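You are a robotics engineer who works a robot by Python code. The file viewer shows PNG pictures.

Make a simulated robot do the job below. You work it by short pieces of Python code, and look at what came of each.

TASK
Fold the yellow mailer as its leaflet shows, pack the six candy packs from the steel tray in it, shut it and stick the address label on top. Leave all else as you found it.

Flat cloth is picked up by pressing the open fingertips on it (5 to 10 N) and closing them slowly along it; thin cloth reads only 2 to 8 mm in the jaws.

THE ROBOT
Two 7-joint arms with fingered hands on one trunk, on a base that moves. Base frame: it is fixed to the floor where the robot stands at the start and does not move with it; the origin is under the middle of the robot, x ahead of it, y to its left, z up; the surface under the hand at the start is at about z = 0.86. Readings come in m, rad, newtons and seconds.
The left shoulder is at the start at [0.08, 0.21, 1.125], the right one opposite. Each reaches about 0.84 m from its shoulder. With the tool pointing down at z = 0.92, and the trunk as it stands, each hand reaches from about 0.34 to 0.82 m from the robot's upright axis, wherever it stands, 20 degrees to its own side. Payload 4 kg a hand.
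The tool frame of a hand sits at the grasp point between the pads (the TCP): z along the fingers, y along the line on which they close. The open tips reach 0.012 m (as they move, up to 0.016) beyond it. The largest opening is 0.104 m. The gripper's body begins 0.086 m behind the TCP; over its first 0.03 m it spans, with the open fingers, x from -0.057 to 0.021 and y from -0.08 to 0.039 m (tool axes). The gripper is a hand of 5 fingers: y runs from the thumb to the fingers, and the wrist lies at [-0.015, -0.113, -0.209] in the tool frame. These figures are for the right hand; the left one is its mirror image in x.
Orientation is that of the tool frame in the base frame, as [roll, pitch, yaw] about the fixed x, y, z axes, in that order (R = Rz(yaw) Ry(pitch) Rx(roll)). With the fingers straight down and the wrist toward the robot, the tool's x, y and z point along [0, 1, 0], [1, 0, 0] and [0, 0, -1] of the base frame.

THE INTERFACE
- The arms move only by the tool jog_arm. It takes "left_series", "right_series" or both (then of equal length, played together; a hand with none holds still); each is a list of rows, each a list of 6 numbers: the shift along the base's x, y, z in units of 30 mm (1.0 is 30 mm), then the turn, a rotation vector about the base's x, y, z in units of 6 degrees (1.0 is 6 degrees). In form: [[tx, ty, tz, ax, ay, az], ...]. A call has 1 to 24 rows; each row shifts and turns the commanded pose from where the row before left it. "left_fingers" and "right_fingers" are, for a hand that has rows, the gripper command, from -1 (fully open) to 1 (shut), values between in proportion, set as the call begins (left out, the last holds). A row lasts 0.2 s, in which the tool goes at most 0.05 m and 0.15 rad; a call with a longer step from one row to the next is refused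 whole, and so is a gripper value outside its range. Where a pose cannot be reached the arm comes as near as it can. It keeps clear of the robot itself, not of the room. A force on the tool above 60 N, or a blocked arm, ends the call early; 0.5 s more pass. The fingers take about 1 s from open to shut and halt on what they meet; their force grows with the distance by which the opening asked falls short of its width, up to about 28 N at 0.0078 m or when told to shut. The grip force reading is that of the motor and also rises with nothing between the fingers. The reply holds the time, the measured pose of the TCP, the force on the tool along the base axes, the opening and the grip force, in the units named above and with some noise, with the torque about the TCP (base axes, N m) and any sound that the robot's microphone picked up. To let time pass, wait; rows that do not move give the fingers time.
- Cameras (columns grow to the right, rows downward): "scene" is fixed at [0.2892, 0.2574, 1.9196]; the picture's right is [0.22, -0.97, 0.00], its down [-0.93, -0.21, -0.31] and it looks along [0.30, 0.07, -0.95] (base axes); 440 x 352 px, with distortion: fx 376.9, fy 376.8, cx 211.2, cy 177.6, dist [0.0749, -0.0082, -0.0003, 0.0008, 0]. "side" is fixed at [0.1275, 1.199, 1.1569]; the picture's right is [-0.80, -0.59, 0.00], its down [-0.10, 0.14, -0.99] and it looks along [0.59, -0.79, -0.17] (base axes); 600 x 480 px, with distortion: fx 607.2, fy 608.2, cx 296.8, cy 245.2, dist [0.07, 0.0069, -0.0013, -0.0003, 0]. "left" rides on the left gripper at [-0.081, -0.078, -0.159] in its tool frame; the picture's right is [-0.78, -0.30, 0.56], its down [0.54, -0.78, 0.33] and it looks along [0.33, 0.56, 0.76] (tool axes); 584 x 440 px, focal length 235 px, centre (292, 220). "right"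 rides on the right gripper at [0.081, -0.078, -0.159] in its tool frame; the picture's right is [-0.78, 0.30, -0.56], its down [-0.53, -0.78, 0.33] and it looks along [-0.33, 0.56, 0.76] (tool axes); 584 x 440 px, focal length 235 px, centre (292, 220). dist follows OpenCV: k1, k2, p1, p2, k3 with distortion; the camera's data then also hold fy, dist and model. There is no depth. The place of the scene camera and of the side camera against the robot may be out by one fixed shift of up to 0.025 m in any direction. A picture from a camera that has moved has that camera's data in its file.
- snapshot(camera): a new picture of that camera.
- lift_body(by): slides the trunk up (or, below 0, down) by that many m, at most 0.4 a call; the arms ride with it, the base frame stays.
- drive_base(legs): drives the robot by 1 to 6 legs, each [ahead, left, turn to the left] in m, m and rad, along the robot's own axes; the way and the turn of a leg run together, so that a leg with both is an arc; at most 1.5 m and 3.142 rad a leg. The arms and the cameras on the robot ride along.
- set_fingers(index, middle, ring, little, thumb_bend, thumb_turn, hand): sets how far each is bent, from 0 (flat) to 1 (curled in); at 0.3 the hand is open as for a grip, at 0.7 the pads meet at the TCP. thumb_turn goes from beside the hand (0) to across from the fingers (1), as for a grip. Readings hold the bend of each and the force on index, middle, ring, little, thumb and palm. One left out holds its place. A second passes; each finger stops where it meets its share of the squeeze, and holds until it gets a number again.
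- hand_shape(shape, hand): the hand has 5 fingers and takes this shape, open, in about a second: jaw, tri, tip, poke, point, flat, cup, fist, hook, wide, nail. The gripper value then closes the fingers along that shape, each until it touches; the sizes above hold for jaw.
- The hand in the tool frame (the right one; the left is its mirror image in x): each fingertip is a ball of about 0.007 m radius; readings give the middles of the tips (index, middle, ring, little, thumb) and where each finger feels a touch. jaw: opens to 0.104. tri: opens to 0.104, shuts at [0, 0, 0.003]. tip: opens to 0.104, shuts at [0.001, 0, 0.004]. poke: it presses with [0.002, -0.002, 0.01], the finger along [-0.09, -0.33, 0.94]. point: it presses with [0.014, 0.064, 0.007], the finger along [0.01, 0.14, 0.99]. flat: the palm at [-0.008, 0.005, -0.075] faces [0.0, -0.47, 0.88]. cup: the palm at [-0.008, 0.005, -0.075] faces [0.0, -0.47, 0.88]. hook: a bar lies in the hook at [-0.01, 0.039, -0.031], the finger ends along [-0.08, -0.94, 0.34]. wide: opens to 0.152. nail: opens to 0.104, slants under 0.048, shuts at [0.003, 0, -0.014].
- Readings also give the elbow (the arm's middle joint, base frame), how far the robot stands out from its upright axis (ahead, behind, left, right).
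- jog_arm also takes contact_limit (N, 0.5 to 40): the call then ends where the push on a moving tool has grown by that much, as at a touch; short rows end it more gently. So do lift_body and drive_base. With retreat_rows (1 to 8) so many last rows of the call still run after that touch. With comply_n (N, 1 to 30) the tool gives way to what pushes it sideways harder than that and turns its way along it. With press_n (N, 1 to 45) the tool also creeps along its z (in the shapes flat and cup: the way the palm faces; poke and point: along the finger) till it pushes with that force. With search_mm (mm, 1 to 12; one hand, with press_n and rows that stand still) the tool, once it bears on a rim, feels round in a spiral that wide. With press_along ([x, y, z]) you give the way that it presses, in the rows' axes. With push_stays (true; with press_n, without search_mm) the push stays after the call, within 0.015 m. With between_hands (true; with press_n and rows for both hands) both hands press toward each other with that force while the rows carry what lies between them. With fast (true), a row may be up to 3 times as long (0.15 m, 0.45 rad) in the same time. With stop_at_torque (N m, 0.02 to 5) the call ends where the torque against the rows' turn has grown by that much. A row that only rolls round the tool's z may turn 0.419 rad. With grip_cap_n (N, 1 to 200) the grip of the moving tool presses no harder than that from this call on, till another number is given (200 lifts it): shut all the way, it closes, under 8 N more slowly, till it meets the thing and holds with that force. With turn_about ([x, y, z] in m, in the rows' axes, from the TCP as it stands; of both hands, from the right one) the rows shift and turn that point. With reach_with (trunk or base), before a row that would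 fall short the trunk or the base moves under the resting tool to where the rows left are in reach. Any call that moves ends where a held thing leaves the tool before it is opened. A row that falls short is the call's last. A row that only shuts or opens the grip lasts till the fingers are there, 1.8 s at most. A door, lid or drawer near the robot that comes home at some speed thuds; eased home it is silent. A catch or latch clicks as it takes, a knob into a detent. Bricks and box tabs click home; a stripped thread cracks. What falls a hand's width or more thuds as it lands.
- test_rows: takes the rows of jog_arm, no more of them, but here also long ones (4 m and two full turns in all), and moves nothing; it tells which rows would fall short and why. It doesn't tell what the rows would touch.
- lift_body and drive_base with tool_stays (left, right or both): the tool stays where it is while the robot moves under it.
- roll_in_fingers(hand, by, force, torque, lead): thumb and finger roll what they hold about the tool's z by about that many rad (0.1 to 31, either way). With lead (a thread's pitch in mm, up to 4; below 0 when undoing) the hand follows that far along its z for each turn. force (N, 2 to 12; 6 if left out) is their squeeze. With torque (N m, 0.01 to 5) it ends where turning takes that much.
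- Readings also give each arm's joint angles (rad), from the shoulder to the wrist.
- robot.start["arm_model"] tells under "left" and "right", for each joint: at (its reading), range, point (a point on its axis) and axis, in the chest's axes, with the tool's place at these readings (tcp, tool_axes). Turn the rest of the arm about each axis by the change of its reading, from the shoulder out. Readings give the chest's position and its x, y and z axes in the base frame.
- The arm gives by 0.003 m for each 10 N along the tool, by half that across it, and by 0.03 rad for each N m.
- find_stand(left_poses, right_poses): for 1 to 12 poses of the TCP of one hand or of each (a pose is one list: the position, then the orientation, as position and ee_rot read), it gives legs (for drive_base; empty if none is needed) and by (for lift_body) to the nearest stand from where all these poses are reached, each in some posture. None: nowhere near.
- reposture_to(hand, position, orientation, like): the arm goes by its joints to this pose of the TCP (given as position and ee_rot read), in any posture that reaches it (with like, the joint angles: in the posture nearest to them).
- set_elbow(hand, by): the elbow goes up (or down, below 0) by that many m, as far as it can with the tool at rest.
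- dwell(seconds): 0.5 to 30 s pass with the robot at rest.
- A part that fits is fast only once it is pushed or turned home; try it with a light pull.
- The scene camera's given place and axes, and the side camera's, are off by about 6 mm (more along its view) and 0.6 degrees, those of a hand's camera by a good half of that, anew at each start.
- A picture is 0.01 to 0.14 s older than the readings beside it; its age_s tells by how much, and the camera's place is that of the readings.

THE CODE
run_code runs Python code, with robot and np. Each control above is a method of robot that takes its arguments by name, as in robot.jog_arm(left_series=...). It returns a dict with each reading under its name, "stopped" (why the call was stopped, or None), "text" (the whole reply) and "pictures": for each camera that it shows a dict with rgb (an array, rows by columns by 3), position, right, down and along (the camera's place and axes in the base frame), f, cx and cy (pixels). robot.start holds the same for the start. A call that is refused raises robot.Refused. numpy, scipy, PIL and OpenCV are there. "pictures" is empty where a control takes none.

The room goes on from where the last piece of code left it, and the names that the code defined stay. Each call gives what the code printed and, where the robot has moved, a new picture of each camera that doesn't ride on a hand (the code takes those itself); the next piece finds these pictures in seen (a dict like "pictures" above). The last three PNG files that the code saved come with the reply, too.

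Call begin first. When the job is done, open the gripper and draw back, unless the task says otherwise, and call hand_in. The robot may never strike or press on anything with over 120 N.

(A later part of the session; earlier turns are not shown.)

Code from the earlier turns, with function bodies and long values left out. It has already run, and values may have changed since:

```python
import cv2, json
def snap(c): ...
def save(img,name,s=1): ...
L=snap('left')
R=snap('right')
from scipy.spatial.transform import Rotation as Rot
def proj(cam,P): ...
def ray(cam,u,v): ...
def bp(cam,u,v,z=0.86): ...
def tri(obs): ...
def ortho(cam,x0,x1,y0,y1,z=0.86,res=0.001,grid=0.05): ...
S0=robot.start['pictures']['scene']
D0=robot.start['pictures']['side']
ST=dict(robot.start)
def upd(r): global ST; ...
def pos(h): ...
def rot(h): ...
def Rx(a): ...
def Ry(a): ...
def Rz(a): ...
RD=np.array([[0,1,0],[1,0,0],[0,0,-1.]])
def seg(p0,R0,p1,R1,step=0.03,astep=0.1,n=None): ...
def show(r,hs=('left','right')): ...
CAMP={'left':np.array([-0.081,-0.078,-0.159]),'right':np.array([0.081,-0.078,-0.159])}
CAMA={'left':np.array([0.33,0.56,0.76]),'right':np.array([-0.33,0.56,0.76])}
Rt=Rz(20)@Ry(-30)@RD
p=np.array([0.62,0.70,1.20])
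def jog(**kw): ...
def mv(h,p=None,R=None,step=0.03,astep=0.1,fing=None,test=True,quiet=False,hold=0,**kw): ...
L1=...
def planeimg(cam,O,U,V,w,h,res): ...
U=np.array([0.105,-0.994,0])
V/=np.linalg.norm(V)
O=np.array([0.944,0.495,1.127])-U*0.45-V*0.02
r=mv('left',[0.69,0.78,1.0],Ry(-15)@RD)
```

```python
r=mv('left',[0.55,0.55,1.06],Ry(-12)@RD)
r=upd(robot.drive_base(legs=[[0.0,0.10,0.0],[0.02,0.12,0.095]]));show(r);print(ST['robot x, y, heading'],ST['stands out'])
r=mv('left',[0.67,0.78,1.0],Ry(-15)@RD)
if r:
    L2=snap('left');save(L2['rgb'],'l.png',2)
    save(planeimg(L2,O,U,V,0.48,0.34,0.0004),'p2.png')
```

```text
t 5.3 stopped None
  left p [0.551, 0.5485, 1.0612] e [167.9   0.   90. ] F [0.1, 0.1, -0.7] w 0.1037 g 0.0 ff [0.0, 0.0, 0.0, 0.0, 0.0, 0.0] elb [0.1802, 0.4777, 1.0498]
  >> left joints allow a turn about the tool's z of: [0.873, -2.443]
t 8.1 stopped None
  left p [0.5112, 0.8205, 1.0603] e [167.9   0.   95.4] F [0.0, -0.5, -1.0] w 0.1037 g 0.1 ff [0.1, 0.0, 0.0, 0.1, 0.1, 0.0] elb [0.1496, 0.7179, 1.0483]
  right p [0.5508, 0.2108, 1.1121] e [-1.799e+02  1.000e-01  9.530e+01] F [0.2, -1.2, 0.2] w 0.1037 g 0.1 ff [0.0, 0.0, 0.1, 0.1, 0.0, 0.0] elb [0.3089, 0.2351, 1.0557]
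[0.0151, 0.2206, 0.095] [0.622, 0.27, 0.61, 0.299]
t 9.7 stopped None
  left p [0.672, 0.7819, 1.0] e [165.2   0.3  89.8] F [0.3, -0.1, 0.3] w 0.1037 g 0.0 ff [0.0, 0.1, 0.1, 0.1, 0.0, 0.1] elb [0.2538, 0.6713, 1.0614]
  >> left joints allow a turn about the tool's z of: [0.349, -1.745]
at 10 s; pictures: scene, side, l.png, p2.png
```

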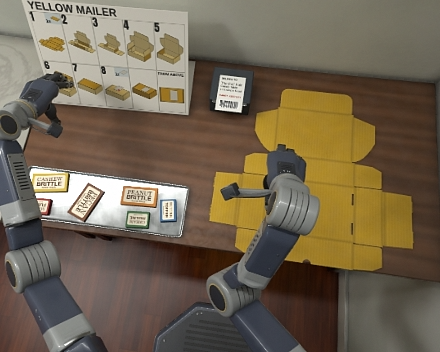

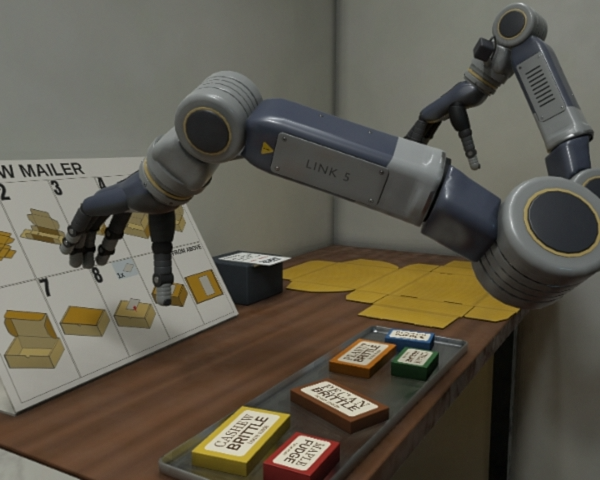

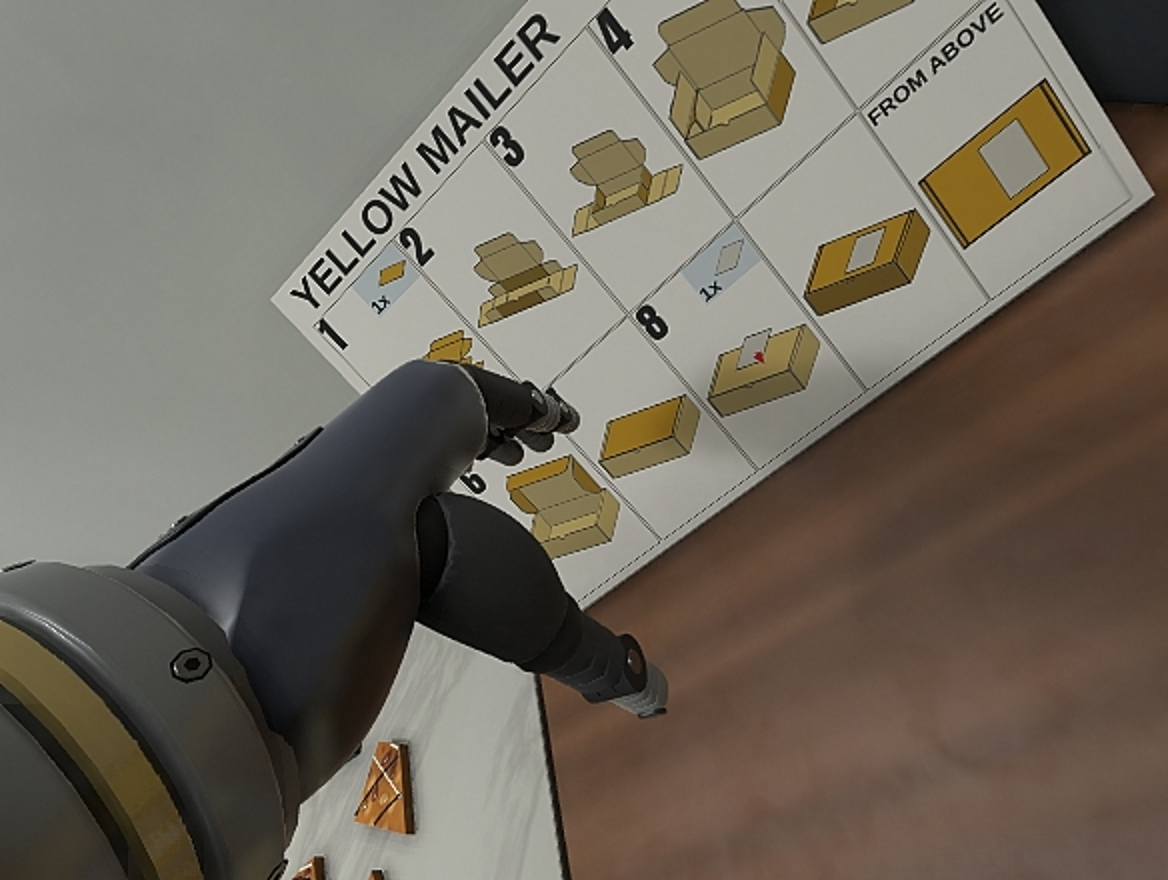

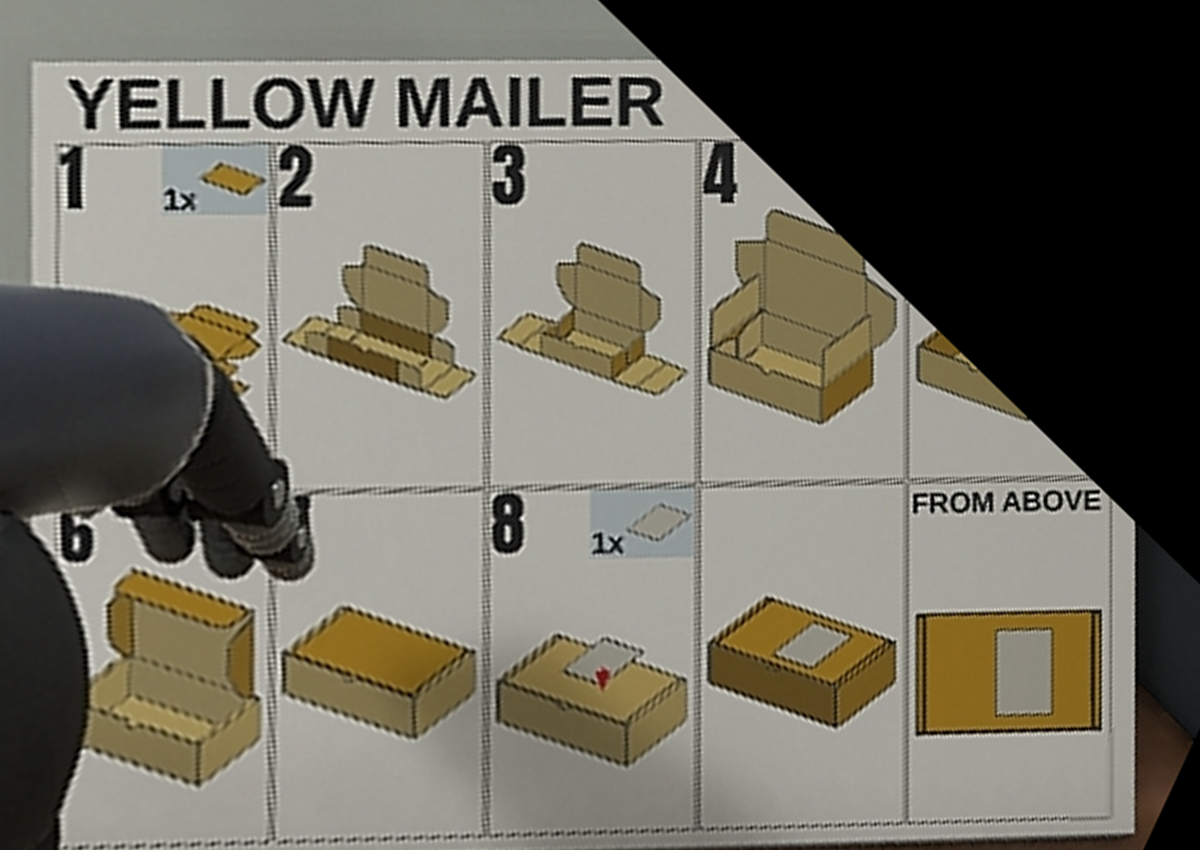

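```python
V_={'left':[],'right':[]}
def view(h):
    c=snap(h);c['tp']=pos(h);c['tR']=rot(h);c['h']=h;return c
r=mv('left',[0.50,0.55,1.08],Ry(-10)@RD,quiet=True)
V_['left'].append(view('left'))
for p,Rt in [([0.56,0.10,1.08],Rz(5)@Ry(-5)@RD),([0.62,0.08,1.03],Rz(35)@Ry(-10)@RD),([0.50,0.0,1.05],Rz(25)@Ry(-15)@RD),([0.58,-0.05,1.0],Rz(-15)@Ry(-5)@RD),([0.66,0.02,1.0],Rz(5)@Ry(0)@RD),([0.50,-0.06,1.1],Rz(5)@Ry(-10)@RD)]:
    r=mv('right',p,Rt,hold=2)
    if r: V_['right'].append(view('right'))
def sheet(ims,cols,name,s=1):
    h,w=ims[0].shape[:2];rows=(len(ims)+cols-1)//cols
    o=np.zeros((rows*h,cols*w,3),np.uint8)
    for i,im in enumerate(ims): o[i//cols*h:(i//cols+1)*h,i%cols*w:(i%cols+1)*w]=im
    save(o,name,s)
sheet([v['rgb'] for v in V_['right']],3,'r.png',0.8)
```

```text
t 14.4 stopped None
  right p [0.556, 0.0968, 1.0817] e [175.    0.3  94.9] F [-0.1, -0.4, 0.2] w 0.1037 g 0.0 ff [0.0, 0.1, 0.1, 0.0, 0.0, 0.0] elb [0.2994, 0.2556, 1.0812]
  >> left_mean force: [0.05, 0.03, -0.03]
  >> right_mean force: [-0.04, -0.21, 0.07]
  >> right joints allow a turn about the tool's z of: [2.094, -1.047]
t 16.3 stopped None
  right p [0.6223, 0.0807, 1.0274] e [169.9  -0.4 125. ] F [-0.4, 0.4, -0.2] w 0.1033 g 0.1 ff [0.0, 0.0, 0.0, 0.0, 0.0, 0.1] elb [0.3506, 0.2021, 1.0835]
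  >> left_mean force: [-0.31, -0.1, 0.1]
  >> right_mean force: [0.43, 0.13, -0.95]
  >> right joints allow a turn about the tool's z of: [2.793, -1.745]
t 17.8 stopped None
  right p [0.5018, -0.0011, 1.0496] e [164.8  -0.2 115.2] F [0.1, 0.0, 0.0] w 0.1033 g 0.1 ff [0.1, 0.1, 0.1, 0.1, 0.0, 0.0] elb [0.3455, 0.2132, 1.1688]
  >> left_mean force: [-0.43, 0.34, -0.09]
  >> right_mean force: [-0.78, -0.39, 0.0]
  >> right joints allow a turn about the tool's z of: [2.967, -0.349]
t 19.9 stopped None
  right p [0.5814, -0.0484, 1.0011] e [175.2   0.4  74.9] F [0.0, 0.5, -0.1] w 0.1033 g 0.1 ff [0.1, 0.1, 0.0, 0.1, 0.0, 0.0] elb [0.3261, 0.2336, 1.1174]
  >> left_mean force: [-0.17, 0.12, 0.04]
  >> right_mean force: [0.04, -0.53, -0.09]
  >> right joints allow a turn about the tool's z of: [2.443, -2.618]
t 21.3 stopped None
  right p [0.6556, 0.0193, 1.0012] e [-1.799e+02 -1.000e-01  9.500e+01] F [-0.5, 0.1, -0.5] w 0.1033 g 0.1 ff [0.1, 0.1, 0.1, 0.0, 0.0, 0.1] elb [0.3469, 0.2093, 1.1313]
  >> left_mean force: [0.31, 0.29, 0.16]
  >> right_mean force: [0.42, 0.18, 0.09]
  >> right joints allow a turn about the tool's z of: [2.094, -1.745]
t 23.3 stopped None
  right p [0.5016, -0.0584, 1.0975] e [170.    0.2  94.9] F [0.1, 0.5, 0.7] w 0.1033 g 0.0 ff [0.1, 0.1, 0.0, 0.0, 0.1, 0.0] elb [0.341, 0.1999, 1.2003]
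  >> left_mean force: [0.22, 0.13, -0.17]
  >> right_mean force: [-0.46, -0.22, 0.19]
  >> right joints allow a turn about the tool's z of: [2.618, -0.524]
at 23 s; pictures: scene, side, r.png
```

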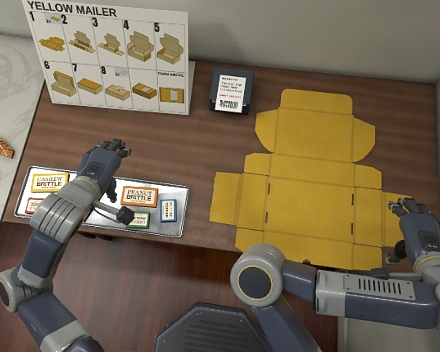

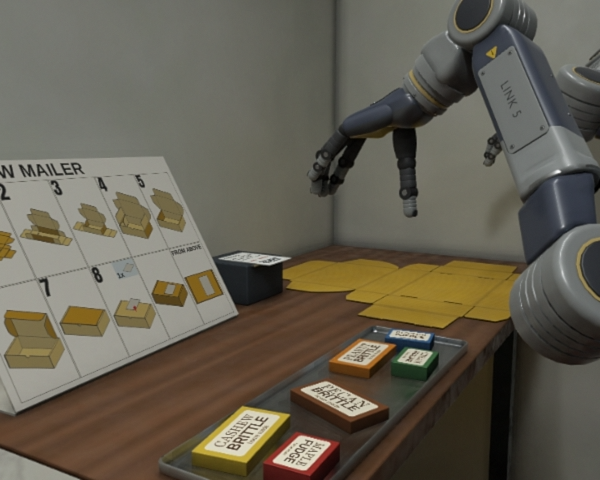

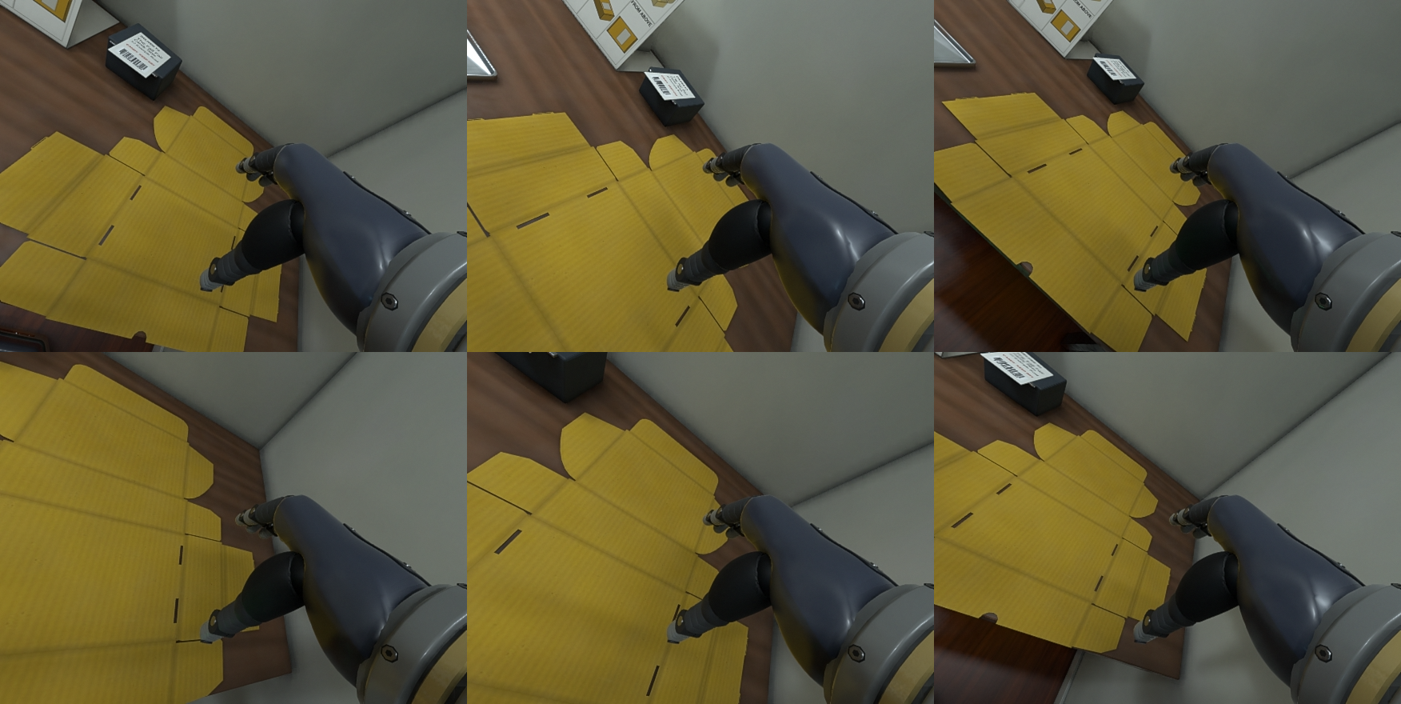

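```python
AM=robot.start['arm_model']
def rodr(a,t):
    K=np.array([[0,-a[2],a[1]],[a[2],0,-a[0]],[-a[1],a[0],0]]);return np.eye(3)+np.sin(t)*K+(1-np.cos(t))*K@K
AMn={h:dict(at=np.array(AM[h]['at']),pt=np.array(AM[h]['point']),ax=np.array(AM[h]['axis'])/np.linalg.norm(AM[h]['axis'],axis=1)[:,None],tcp=np.array(AM[h]['tcp']),TA=np.array(AM[h]['tool_axes']).T,rg=np.array(AM[h]['range'])) for h in AM}
def chest(): return np.array(ST['chest position']),np.array(ST['chest axes']).T
def fk(h,q,ch=None):
    m=AMn[h];cp,cR=ch or chest()
    R=cR.copy();t=cp.copy();pts=[];axs=[]
    for i in range(7):
        pts.append(R@m['pt'][i]+t);axs.append(R@m['ax'][i])
        Ri=rodr(m['ax'][i],q[i]-m['at'][i]);t=t+R@(m['pt'][i]-Ri@m['pt'][i]);R=R@Ri
    return R@m['tcp']+t,R@m['TA'],np.array(pts),np.array(axs)
for h in AM:
    p,Rm,pts,_=fk(h,ST[h+'_joint angles']);print(h,p-pos(h),np.degrees(Rot.from_matrix(Rm@rot(h).T).as_rotvec()),ST[h+'_joint angles']);print(np.round(pts,3))
def ik(h,p,Rt,q0,ch=None,it=60,qpref=None,margin=0.02):
    m=AMn[h];q=np.array(q0,float)
    lo=m['rg'][:,0]+margin;hi=m['rg'][:,1]-margin
    for k in range(it):
        pp,RR,pts,axs=fk(h,q,ch)
        e=np.r_[p-pp,0.2*Rot.from_matrix(Rt@RR.T).as_rotvec()]
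        if np.linalg.norm(e)<1e-4: break
        J=np.r_[np.cross(axs,pp-pts).T,0.2*axs.T]
        free=np.ones(7,bool)
        for _ in range(3):
            Jf=J*free;dq=Jf.T@np.linalg.solve(Jf@Jf.T+1e-4*np.eye(6),e)
            bad=((q<=lo+1e-9)&(dq<0))|((q>=hi-1e-9)&(dq>0))
            if not bad.any(): break
            free&=~bad
        s=min(1,0.3/max(1e-9,np.abs(dq).max()));q=np.clip(q+s*dq,lo,hi)
    return q,np.linalg.norm(e)
def allik(h,p,Rt,ch=None,n=40,seed=0):
    rg=AMn[h]['rg'];rs=np.random.RandomState(seed);out=[]
    for i in range(n):
        q,e=ik(h,np.array(p),Rt,rs.uniform(rg[:,0],rg[:,1]),ch)
        if e<1e-3:
            mg=np.min(np.minimum(q-rg[:,0],rg[:,1]-q));out.append((mg,q,fk(h,q,ch)[2][3]))
    return sorted(out,key=lambda x:-x[0])
r=upd(robot.lift_body(by=0.15));show(r)
for mg,q,el in allik('right',[0.58,0.05,1.0],Rz(5)@RD)[:14]: print(round(mg,2),np.round(q,2),np.round(el,2))
```

```text
left [-0.0030026  -0.00331639  0.00122068] [ 0.1292348  -0.01015739 -0.03742933] [0.92, 1.299, -0.679, 1.845, 1.002, -1.758, 0.386]
[[0.076 0.438 1.194]
 [0.076 0.438 1.124]
 [0.121 0.512 1.1  ]
 [0.215 0.687 1.028]
 [0.248 0.636 1.106]
 [0.347 0.56  1.267]
 [0.398 0.561 1.22 ]]
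right [-0.00232255 -0.00232039 -0.00016133] [ 0.21170845 -0.04552782 -0.05184699] [-0.52, 1.869, 1.101, 1.939, -1.196, -1.763, -1.335]
[[ 0.115  0.02   1.193]
 [ 0.115  0.02   1.123]
 [ 0.185  0.069  1.15 ]
 [ 0.341  0.201  1.203]
 [ 0.333  0.105  1.223]
 [ 0.353 -0.088  1.284]
 [ 0.404 -0.084  1.236]]
t 25.4 stopped None
  left p [0.4983, 0.5493, 1.2304] e [ 1.697e+02 -1.000e-01  9.010e+01] F [0.7, -0.3, -0.3] w 0.1037 g 0.0 ff [0.0, 0.0, 0.0, 0.0, 0.0, 0.0] elb [0.2126, 0.6886, 1.1814]
  right p [0.5, -0.0596, 1.2477] e [1.701e+02 1.000e-01 9.490e+01] F [0.1, 0.1, -0.4] w 0.1033 g 0.0 ff [0.0, 0.0, 0.0, 0.0, 0.1, 0.1] elb [0.3428, 0.2005, 1.352]
0.7 [-0.8   1.17  1.47  1.73 -0.69 -1.3  -0.91] [0.27 0.25 1.16]
0.7 [-0.79  1.46  1.72  1.73 -0.86 -1.1  -1.13] [0.29 0.26 1.25]
0.66 [-0.79  1.11  1.41  1.73 -0.65 -1.35 -0.85] [0.27 0.24 1.14]
0.62 [-0.77  1.04  1.34  1.73 -0.6  -1.39 -0.79] [0.27 0.23 1.12]
0.49 [-0.65  0.79  1.04  1.73 -0.4  -1.51 -0.56] [0.26 0.17 1.06]
0.48 [-0.62  0.75  0.98  1.73 -0.36 -1.53 -0.52] [0.25 0.16 1.05]
0.47 [ 0.68  0.67 -0.81  1.73  0.36 -1.53  0.3 ] [ 0.25 -0.09  1.03]
0.47 [ 0.89  1.7  -1.93  1.73  1.01 -0.83  1.16] [ 0.31 -0.21  1.32]
0.47 [ 0.66  0.66 -0.78  1.73  0.34 -1.54  0.28] [ 0.25 -0.08  1.03]
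0.45 [-0.53  0.68  0.84  1.73 -0.29 -1.56 -0.43] [0.25 0.14 1.03]
0.41 [-0.32  0.58  0.53  1.73 -0.15 -1.6  -0.27] [0.25 0.09 1.01]
0.41 [-0.71  1.75  1.99  1.73  2.14  0.86  1.8 ] [0.31 0.24 1.34]
0.4 [ 0.    0.52  0.1   1.73  0.01 -1.61 -0.1 ] [0.25 0.03 1.01]
0.16 [ 0.7   2.   -2.29  1.73 -2.05  0.52 -1.7 ] [ 0.33 -0.14  1.41]
at 25 s; pictures: scene, side
```

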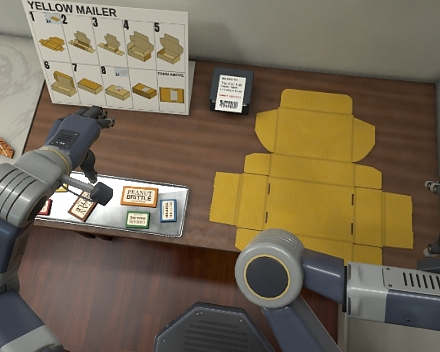

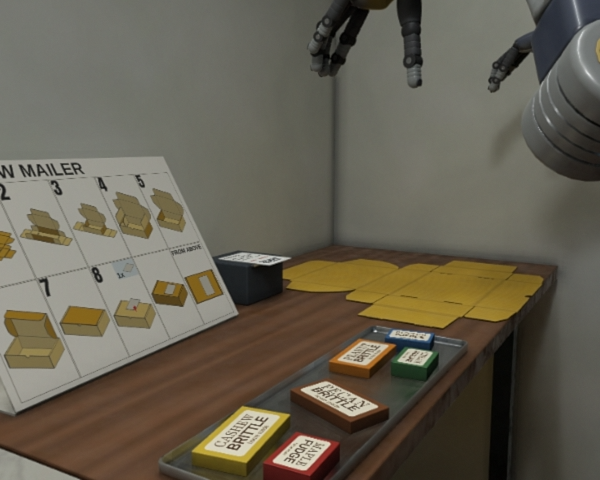

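```python
def eul(Rm): return list(Rot.from_matrix(Rm).as_euler('xyz'))
r=mv('right',[0.58,0.07,1.08],Rz(5)@RD);print(ST['right_joint angles'])
q,e=ik('right',np.array([0.58,0.07,1.06]),Rz(5)@RD,[0.68,0.67,-0.81,1.73,0.36,-1.53,0.3]);print(q,e,fk('right',q)[2][3])
r=upd(robot.reposture_to(hand='right',position=[0.58,0.07,1.06],orientation=eul(Rz(5)@RD),like=list(q)));show(r);print(ST['right_joint angles'])
```

```text
t 27.3 stopped None
  right p [0.5805, 0.0713, 1.0797] e [180.    0.2  95.2] F [-0.6, 0.3, 0.0] w 0.1033 g 0.0 ff [0.0, 0.0, 0.0, 0.1, 0.0, 0.0] elb [0.2756, 0.2743, 1.2428]
  >> right joints allow a turn about the tool's z of: [2.618, -2.618]
[-0.841, 1.471, 1.431, 1.758, -0.988, -1.318, -0.925]
[ 0.58085903  0.83604948 -0.75493944  1.75334816  0.42795679 -1.69765118
  0.39110903] 6.969015097234047e-05 [ 0.29757395 -0.09047983  1.0620377 ]
t 31.6 stopped None
  left p [0.4976, 0.5486, 1.2304] e [ 1.697e+02 -1.000e-01  9.010e+01] F [-0.8, -0.4, 0.2] w 0.1037 g 0.0 ff [0.1, 0.0, 0.1, 0.0, 0.0, 0.0] elb [0.2142, 0.691, 1.1774]
  right p [0.5795, 0.0696, 1.0608] e [-179.7    0.    94.9] F [-0.7, -1.2, 0.5] w 0.1033 g 0.0 ff [0.1, 0.1, 0.0, 0.1, 0.0, 0.0] elb [0.2952, -0.1069, 1.0749]
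[0.642, 0.878, -0.845, 1.758, 0.487, -1.674, 0.447]
at 32 s; pictures: scene, side
```

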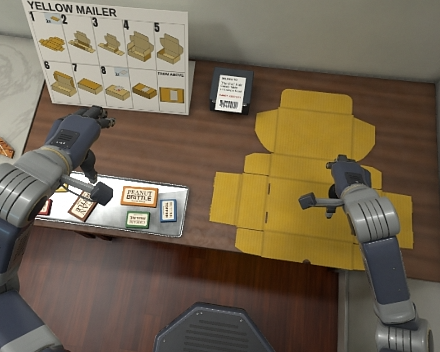

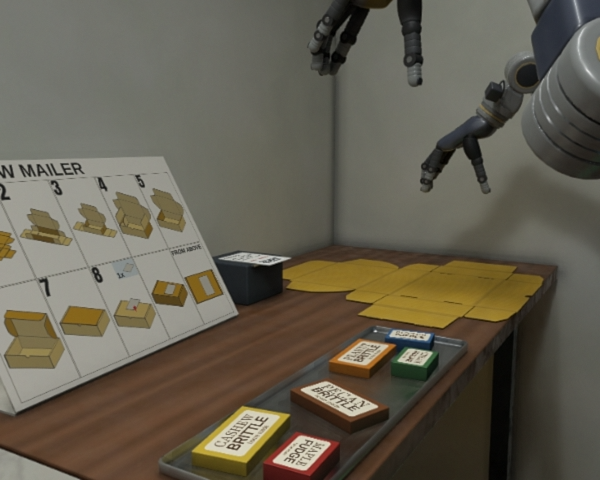

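```python
r=mv('right',[0.50,-0.04,1.10],Rz(5)@RD,quiet=True);V_['right'].append(view('right'))
for p,Rt in [([0.55,0.33,1.06],Rz(-15)@Ry(-5)@RD),([0.60,0.25,1.02],Rz(-40)@Ry(-10)@RD),([0.62,0.24,1.0],Rz(0)@Ry(-5)@RD),([0.52,0.27,1.03],Rz(-25)@Ry(-15)@RD),([0.60,0.33,1.0],Rz(10)@RD),([0.55,0.28,1.12],Rz(-20)@RD)]:
    r=mv('left',p,Rt,hold=2,quiet=True)
    if r: V_['left'].append(view('left'))
show(r)
sheet([v['rgb'] for v in V_['left'][1:]],3,'l.png',0.8)
```

```text
t 46.0 stopped None
  left p [0.5506, 0.2804, 1.1198] e [1.797e+02 1.000e-01 7.000e+01] F [0.5, -0.4, 0.0] w 0.1037 g 0.1 ff [0.0, 0.0, 0.1, 0.1, 0.0, 0.0] elb [0.3264, 0.5478, 1.1531]
  right p [0.4994, -0.0424, 1.0982] e [179.9   0.   94.9] F [0.2, -0.4, -0.3] w 0.1033 g 0.0 ff [0.1, 0.0, 0.0, 0.0, 0.0, 0.1] elb [0.2366, -0.1533, 1.0641]
  >> left_mean force: [-0.27, -0.32, 0.06]
  >> right_mean force: [0.15, 0.27, -0.03]
  >> left joints allow a turn about the tool's z of: [2.094, -2.269]
at 46 s; pictures: scene, side, l.png
```

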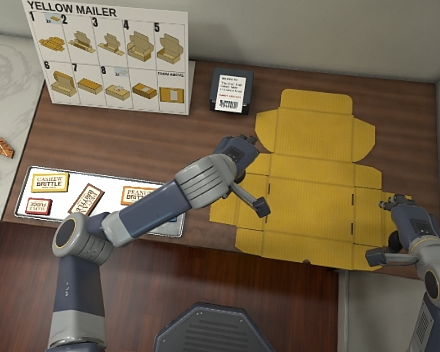

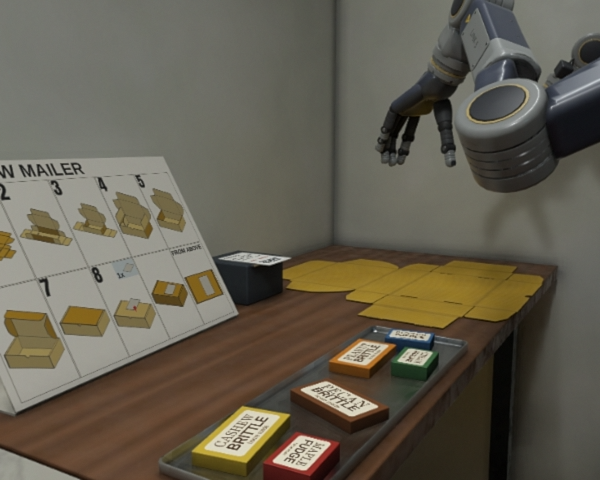

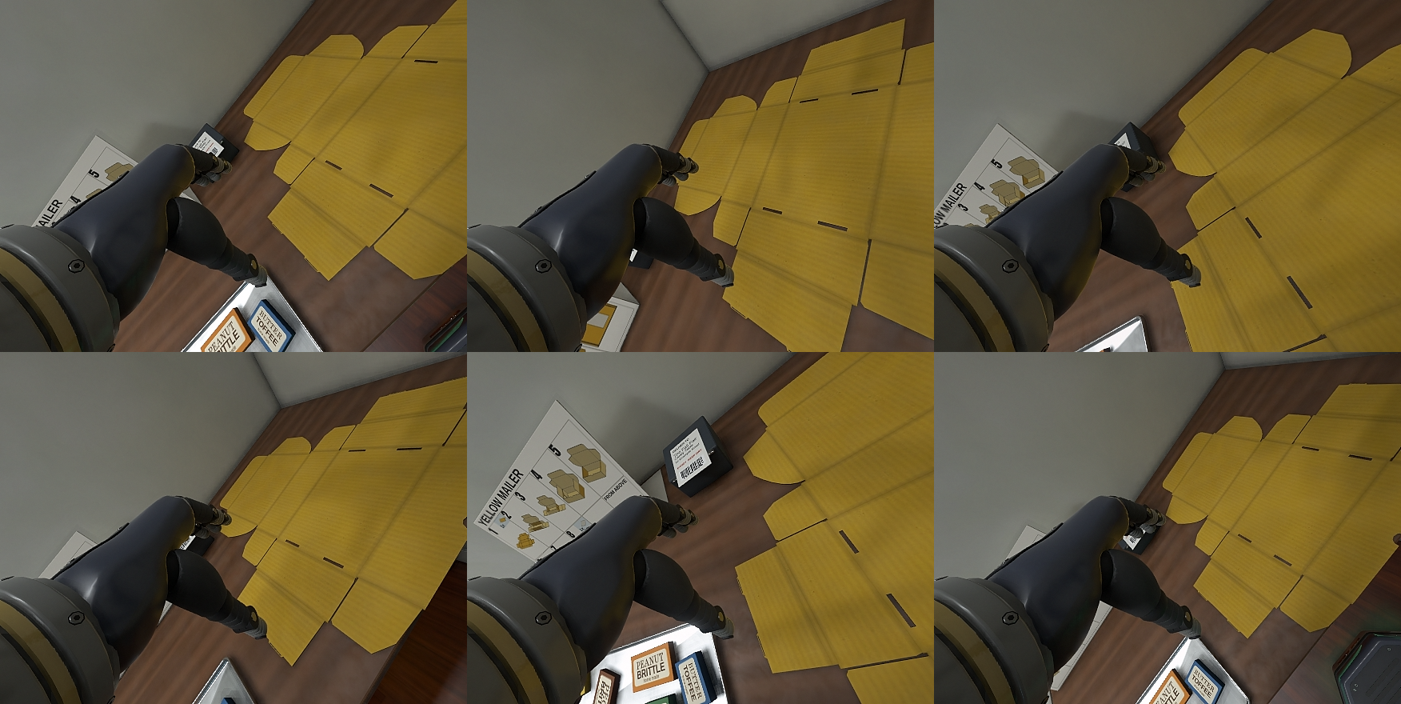

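```python
def tips(h): return pos(h)+np.array(ST[h+'_fingertips'])@rot(h).T
def shape(h,s):
    r=upd(robot.hand_shape(shape=s,hand=h));return r
def touch(h,d,lim=2,step=0.002,**kw):
    d=np.array(d,float);n=int(np.ceil(np.linalg.norm(d)/step));n=min(n,24)
    return jog(**{h+'_series':[list(d/n/0.03)+[0,0,0]]*n},contact_limit=lim,**kw)
def dwell(s=0.5):
    return upd(robot.dwell(seconds=s))
shape('left','poke');shape('right','poke')
for h in('left','right'): print(ST[h+'_fingertips'],ST[h+'_bend'])
for h,xy in [('left',(0.68,0.36)),('left',(0.58,0.26)),('right',(0.58,0.04)),('right',(0.76,-0.14))]:
    r=mv(h,[xy[0],xy[1],0.93],Rz(5)@RD,quiet=True)
    if not r: continue
    mv(h,[xy[0],xy[1],0.89],quiet=True)
    r=touch(h,[0,0,-0.035]);print(r['stopped']);r=dwell(0.6)
    print(h,pos(h),r[h+'_mean force'] if h+'_mean force' in r else None,ST[h+'_finger forces'],np.round(tips(h)[0],4))
    mv(h,pos(h)+[0,0,0.08],quiet=True)
    if h=='left' and xy[0]==0.58: mv('left',[0.55,0.36,1.0],quiet=True)
show(r)
```

```text
[[-0.0024, 0.0005, 0.0022], [0.0098, -0.0041, -0.0472], [0.0246, -0.0072, -0.055], [0.037, -0.0078, -0.061], [-0.0058, -0.0042, -0.0413]] [0.71, 0.93, 0.95, 0.96, 1.0, 1.0]
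[[0.0018, 0.0043, 0.0036], [-0.0086, -0.0037, -0.0457], [-0.0244, -0.0068, -0.0494], [-0.0382, -0.0086, -0.0565], [0.0109, -0.0001, -0.0372]] [0.69, 0.92, 0.91, 0.92, 1.0, 0.95]
stopped in row 13 (left hand): the force on the tool changed by as much as was asked; the commanded pose now lies on the row's line, as far along as the tool got
left [0.679  0.36   0.8703] [-0.17, 0.33, -0.13] [0.1, 0.0, 0.1, 0.0, 0.0, 0.0] [0.6787 0.3586 0.8677]
stopped in row 11 (left hand): the force on the tool changed by as much as was asked; the commanded pose now lies on the row's line, as far along as the tool got
left [0.5803 0.2594 0.8748] [-0.29, -0.11, 1.42] [1.3, 0.1, 0.1, 0.1, 0.1, 0.0] [0.5801 0.2578 0.8715]
stopped in row 11 (right hand): the force on the tool changed by as much as was asked; the commanded pose now lies on the row's line, as far along as the tool got
right [0.5819 0.0362 0.8744] [0.23, -0.08, 0.11] [0.1, 0.0, 0.1, 0.0, 0.0, 0.0] [0.5815 0.0382 0.8713]
stopped in row 14 (right hand): the force on the tool changed by as much as was asked; the commanded pose now lies on the row's line, as far along as the tool got
right [ 0.7631 -0.1382  0.8701] [-0.32, 0.16, 0.94] [0.6, 0.0, 0.0, 0.0, 0.0, 0.0] [ 0.7623 -0.1361  0.8676]
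t 80.7 stopped None
  left p [0.5546, 0.3626, 1.0011] e [-180.     0.    95.1] F [0.2, -0.2, -0.2] w 0.0001 g 0.1 ff [0.0, 0.1, 0.1, 0.1, 0.0, 0.0] elb [0.2528, 0.5651, 1.0697]
  right p [0.762, -0.1397, 0.9513] e [179.9   0.   94.9] F [0.0, -0.7, 0.0] w 0.0001 g 0.1 ff [0.1, 0.2, 0.0, 0.1, 0.1, 0.0] elb [0.3542, -0.1129, 1.1471]
  >> left_mean force: [0.16, 0.18, 0.07]
  >> right_mean force: [-0.32, 0.16, 0.94]
  >> right_touch: [[0.0051, 0.0016, 0.0108], -, -, -, -]
at 82 s; pictures: scene, side
```

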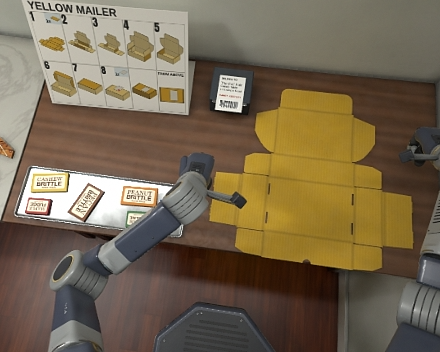

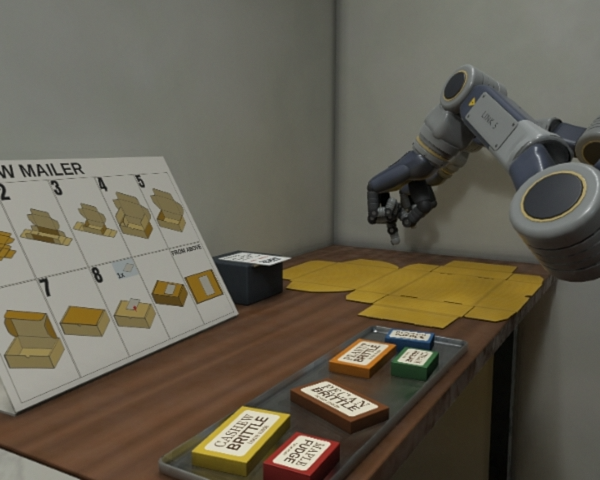

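```python
from scipy.optimize import least_squares
from scipy import ndimage as ndi
def yellow(rgb):
    a=rgb.astype(np.float32);r,g,b=a[...,0],a[...,1],a[...,2]
    return np.clip(((g-b)/(g+b+20)-0.2)/0.3,0,1)
def handmask(vs):
    st=np.stack([v['rgb'].astype(np.float32) for v in vs]);
    return st
hm={}
polyL=np.array([[0,555],[130,555],[320,410],[400,350],[470,350],[590,385],[590,440],[530,480],[600,600],[660,640],[680,730],[600,725],[425,640],[380,760],[310,820],[310,880],[0,880]])/2
for h in('left','right'):
    m=np.ones((440,584),np.uint8);pl=polyL.copy()
    if h=='right': pl[:,0]=584-pl[:,0]
    cv2.fillPoly(m,[pl.astype(np.int32)],0);hm[h]=cv2.erode(m,np.ones((11,11),np.uint8))
TH={k:np.zeros(6) for k in('left','right','scene','side')}
def corr(c,th=None):
    k=c['h'];th=TH[k] if th is None else th
    A=np.array([c['right'],c['down'],c['along']]).T
    u,_,vt=np.linalg.svd(A);A=u@vt
    d=dict(c);d['position']=c['position']+A@th[:3];A2=A@Rot.from_rotvec(th[3:]).as_matrix()
    d['right'],d['down'],d['along']=A2.T;return d
Sx=dict(snap('scene'));Sx['h']='scene'
S0['h']='scene';D0['h']='side';L['h']='left';R['h']='right'
mS=np.ones((352,440),np.uint8);mS[170:,380:]=0;mS[:,:205]=0
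S0['m']=mS;mD=np.zeros((480,600),np.uint8);mD[250:335,287:560]=1;mD[322:,:440]=0;D0['m']=mD
views=[L,R]+V_['left']+V_['right']+[S0,D0]
for v in views:
    v['Y']=yellow(v['rgb'])
    if 'm' not in v: v['m']=hm[v['h']]
TH['scene'][:3]=np.array([S0['right'],S0['down'],S0['along']])@np.array([-0.018,0.03,0])
ZB=0.863
xs=np.arange(0.39,0.99,0.002);ys=np.arange(-0.24,0.385,0.002);X,Yg=np.meshgrid(xs,ys,indexing='ij')
PG=np.stack([X.ravel(),Yg.ravel(),np.full(X.size,ZB)],-1)
def samp(v,th,sig):
    uv=proj(corr(v,th),PG).reshape(X.shape+(2,)).astype(np.float32)
    f=cv2.remap(v['Y'],uv[...,0],uv[...,1],cv2.INTER_LINEAR)
    m=cv2.remap(v['m'].astype(np.float32),uv[...,0],uv[...,1],cv2.INTER_LINEAR)
    return cv2.GaussianBlur(f,(0,0),sig),m
keys=['left','right','scene','side']
for sig in(5,2.5,1.2):
    M=[cv2.erode((samp(v,TH[v['h']],sig)[1]>0.99).astype(np.uint8),np.ones((int(4*sig)+3,)*2,np.uint8)).astype(np.float32) for v in views]
    W=np.array(M);Ws=W.sum(0)+1e-6
    def res(x):
        F=np.array([samp(v,x[6*keys.index(v['h']):][:6],sig)[0] for v in views])
        mu=(F*W).sum(0)/Ws
        return ((F-mu)*W)[:,sel].ravel()
    F=np.array([samp(v,TH[v['h']],sig)[0] for v in views]);mu=(F*W).sum(0)/Ws
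    sel=(mu>0.08)&(mu<0.92)
    x0=np.concatenate([TH[k] for k in keys])
    pri=np.array([1/0.003]*3+[1/0.006]*3+[1/0.003]*3+[1/0.006]*3+[1/0.02]*3+[1/0.01]*3+[1/0.02]*3+[1/0.01]*3)*0.5
    x=x0.copy()
    for it in range(6):
        r0=res(x);J=np.array([(res(x+np.eye(24)[i]*5e-4)-r0)/5e-4 for i in range(24)]).T
        x-=np.linalg.solve(J.T@J+np.diag(pri**2),J.T@r0+pri**2*x)
    for i,k in enumerate(keys): TH[k]=x[6*i:6*i+6]
    print(sig,np.sqrt((res(x0)**2).mean()),np.sqrt((res(x)**2).mean()))
for k in keys: print(k,np.round(TH[k][:3]*1000,1),np.round(np.degrees(TH[k][3:]),2))
print(corr(S0)['position']-S0['position'],corr(D0)['position']-D0['position'])
```

```text
5 0.042937126 0.030069428
2.5 0.040950116 0.03901927
1.2 0.04676173 0.046904538
left [ 6.1  0.5 -1.2] [ 0.34 -0.28  0.14]
right [3.4 4.5 1.4] [ 0.01 -0.06  0.63]
scene [-3.8 79.2 15.4] [ 3.16 -1.15 -0.28]
side [  1.2  -6.  -36. ] [-0.28  0.03  0.21]
[-0.06958692 -0.01206407 -0.03911469] [-0.02142719  0.02692624  0.0121124 ]
at 82 s; pictures: none, as the robot has not moved
```

```python
Sx=dict(snap('scene'));Sx['h']='scene';Sx['Y']=yellow(Sx['rgb'])
m=np.ones((352,440),np.uint8);m[:,:205]=0;m[150:215,:250]=0;m[120:175,395:]=0;Sx['m']=m
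views=[L,R]+V_['left']+V_['right']+[S0,Sx,D0]
TH['scene']=np.r_[np.array([S0['right'],S0['down'],S0['along']])@np.array([-0.018,0.03,0]),0,0,0]
for sig in(4,2,1.2):
    M=[cv2.erode((samp(v,TH[v['h']],sig)[1]>0.99).astype(np.uint8),np.ones((int(4*sig)+3,)*2,np.uint8)).astype(np.float32) for v in views]
    W=np.array(M);Ws=W.sum(0)+1e-6
    F=np.array([samp(v,TH[v['h']],sig)[0] for v in views]);mu=(F*W).sum(0)/Ws
    sel=(mu>0.08)&(mu<0.92)
    x=np.concatenate([TH[k] for k in keys])
    pri=np.array([1/0.003]*3+[1/0.006]*3+[1/0.003]*3+[1/0.006]*3+[1/0.015]*3+[1/0.006]*3+[1/0.015]*3+[1/0.006]*3)*0.6*(1 if sig<2 else 0.6)
    for it in range(5):
        r0=res(x);J=np.array([(res(x+np.eye(24)[i]*5e-4)-r0)/5e-4 for i in range(24)]).T
        x-=np.linalg.solve(J.T@J+np.diag(pri**2),J.T@r0+pri**2*x)
    for i,k in enumerate(keys): TH[k]=x[6*i:6*i+6]
    print(sig,np.sqrt((res(x)**2).mean()))
for k in keys: print(k,np.round(TH[k][:3]*1000,1),np.round(np.degrees(TH[k][3:]),2))
print(corr(S0)['position']-S0['position'],corr(D0)['position']-D0['position'])
# mosaic
def orthoF(cam,O,yaw,u0,u1,v0,v1,z,res,img=None):
    us=np.arange(u1,u0,-res);vs=np.arange(v1,v0,-res);A,B=np.meshgrid(us,vs,indexing='ij')
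    P=np.stack([A.ravel(),B.ravel(),np.zeros(A.size)],-1)@Rz(yaw).T+[O[0],O[1],z]
    uv=proj(cam,P).reshape(A.shape+(2,)).astype(np.float32)
    front=((P-cam['position'])@cam['along']).reshape(A.shape)>0.01;uv[~front]=-100
    return cv2.remap(cam['rgb'] if img is None else img,uv[...,0],uv[...,1],cv2.INTER_CUBIC if img is None else cv2.INTER_LINEAR)
def gridF(im,u0,u1,v0,v1,res,g=0.05):
    im=np.ascontiguousarray(im)
    for u in np.arange(np.ceil(u0/g)*g,u1,g):
        r=int(round((u1-u)/res));cv2.putText(im,'%.2f'%u,(2,r+4),0,0.4,(0,255,255),1)
        for v in np.arange(np.ceil(v0/g)*g,v1,g): cv2.circle(im,(int(round((v1-v)/res)),r),1,(0,255,255),-1)
    for v in np.arange(np.ceil(v0/g)*g,v1,g): cv2.putText(im,'%.2f'%v,(int(round((v1-v)/res))-15,12),0,0.4,(0,255,255),1)
    return im
acc=0;ww=0
for v in views[:-3]:
    c=corr(v);a=(c,[0.578,0.068],5.5,-0.2,0.42,-0.31,0.31,ZB,0.0005)
    im=orthoF(*a).astype(np.float32);w=orthoF(*a,img=v['m'].astype(np.float32))
    us=np.arange(0.42,-0.2,-0.0005);vs=np.arange(0.31,-0.31,-0.0005);A,B=np.meshgrid(us,vs,indexing='ij')
    P=np.stack([A,B,0*A],-1)@Rz(5.5).T+[0.578,0.068,ZB];d=np.linalg.norm(P-c['position'],axis=-1)
    w=w*(0.3/d)**8;acc=acc+im*w[...,None];ww=ww+w
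mos=np.clip(acc/(ww[...,None]+1e-12)*1.3,0,255).astype(np.uint8)
save(gridF(mos.copy(),-0.2,0.42,-0.31,0.31,0.0005),'m.png')
```

```text
4 0.034747444
2 0.043479897
1.2 0.04940434
left [ 7.3  1.3 -3. ] [ 0.34 -0.37  0.14]
right [ 2.4  5.9 -0.2] [0.02 0.03 0.69]
scene [-9.7 63.6  9.6] [ 2.25 -0.86 -0.43]
side [  6.   -3.4 -36.8] [-0.17 -0.09  0.24]
[-0.05823185 -0.00337462 -0.02879582] [-0.0260327   0.02517968  0.00965507]
at 82 s; pictures: m.png
```

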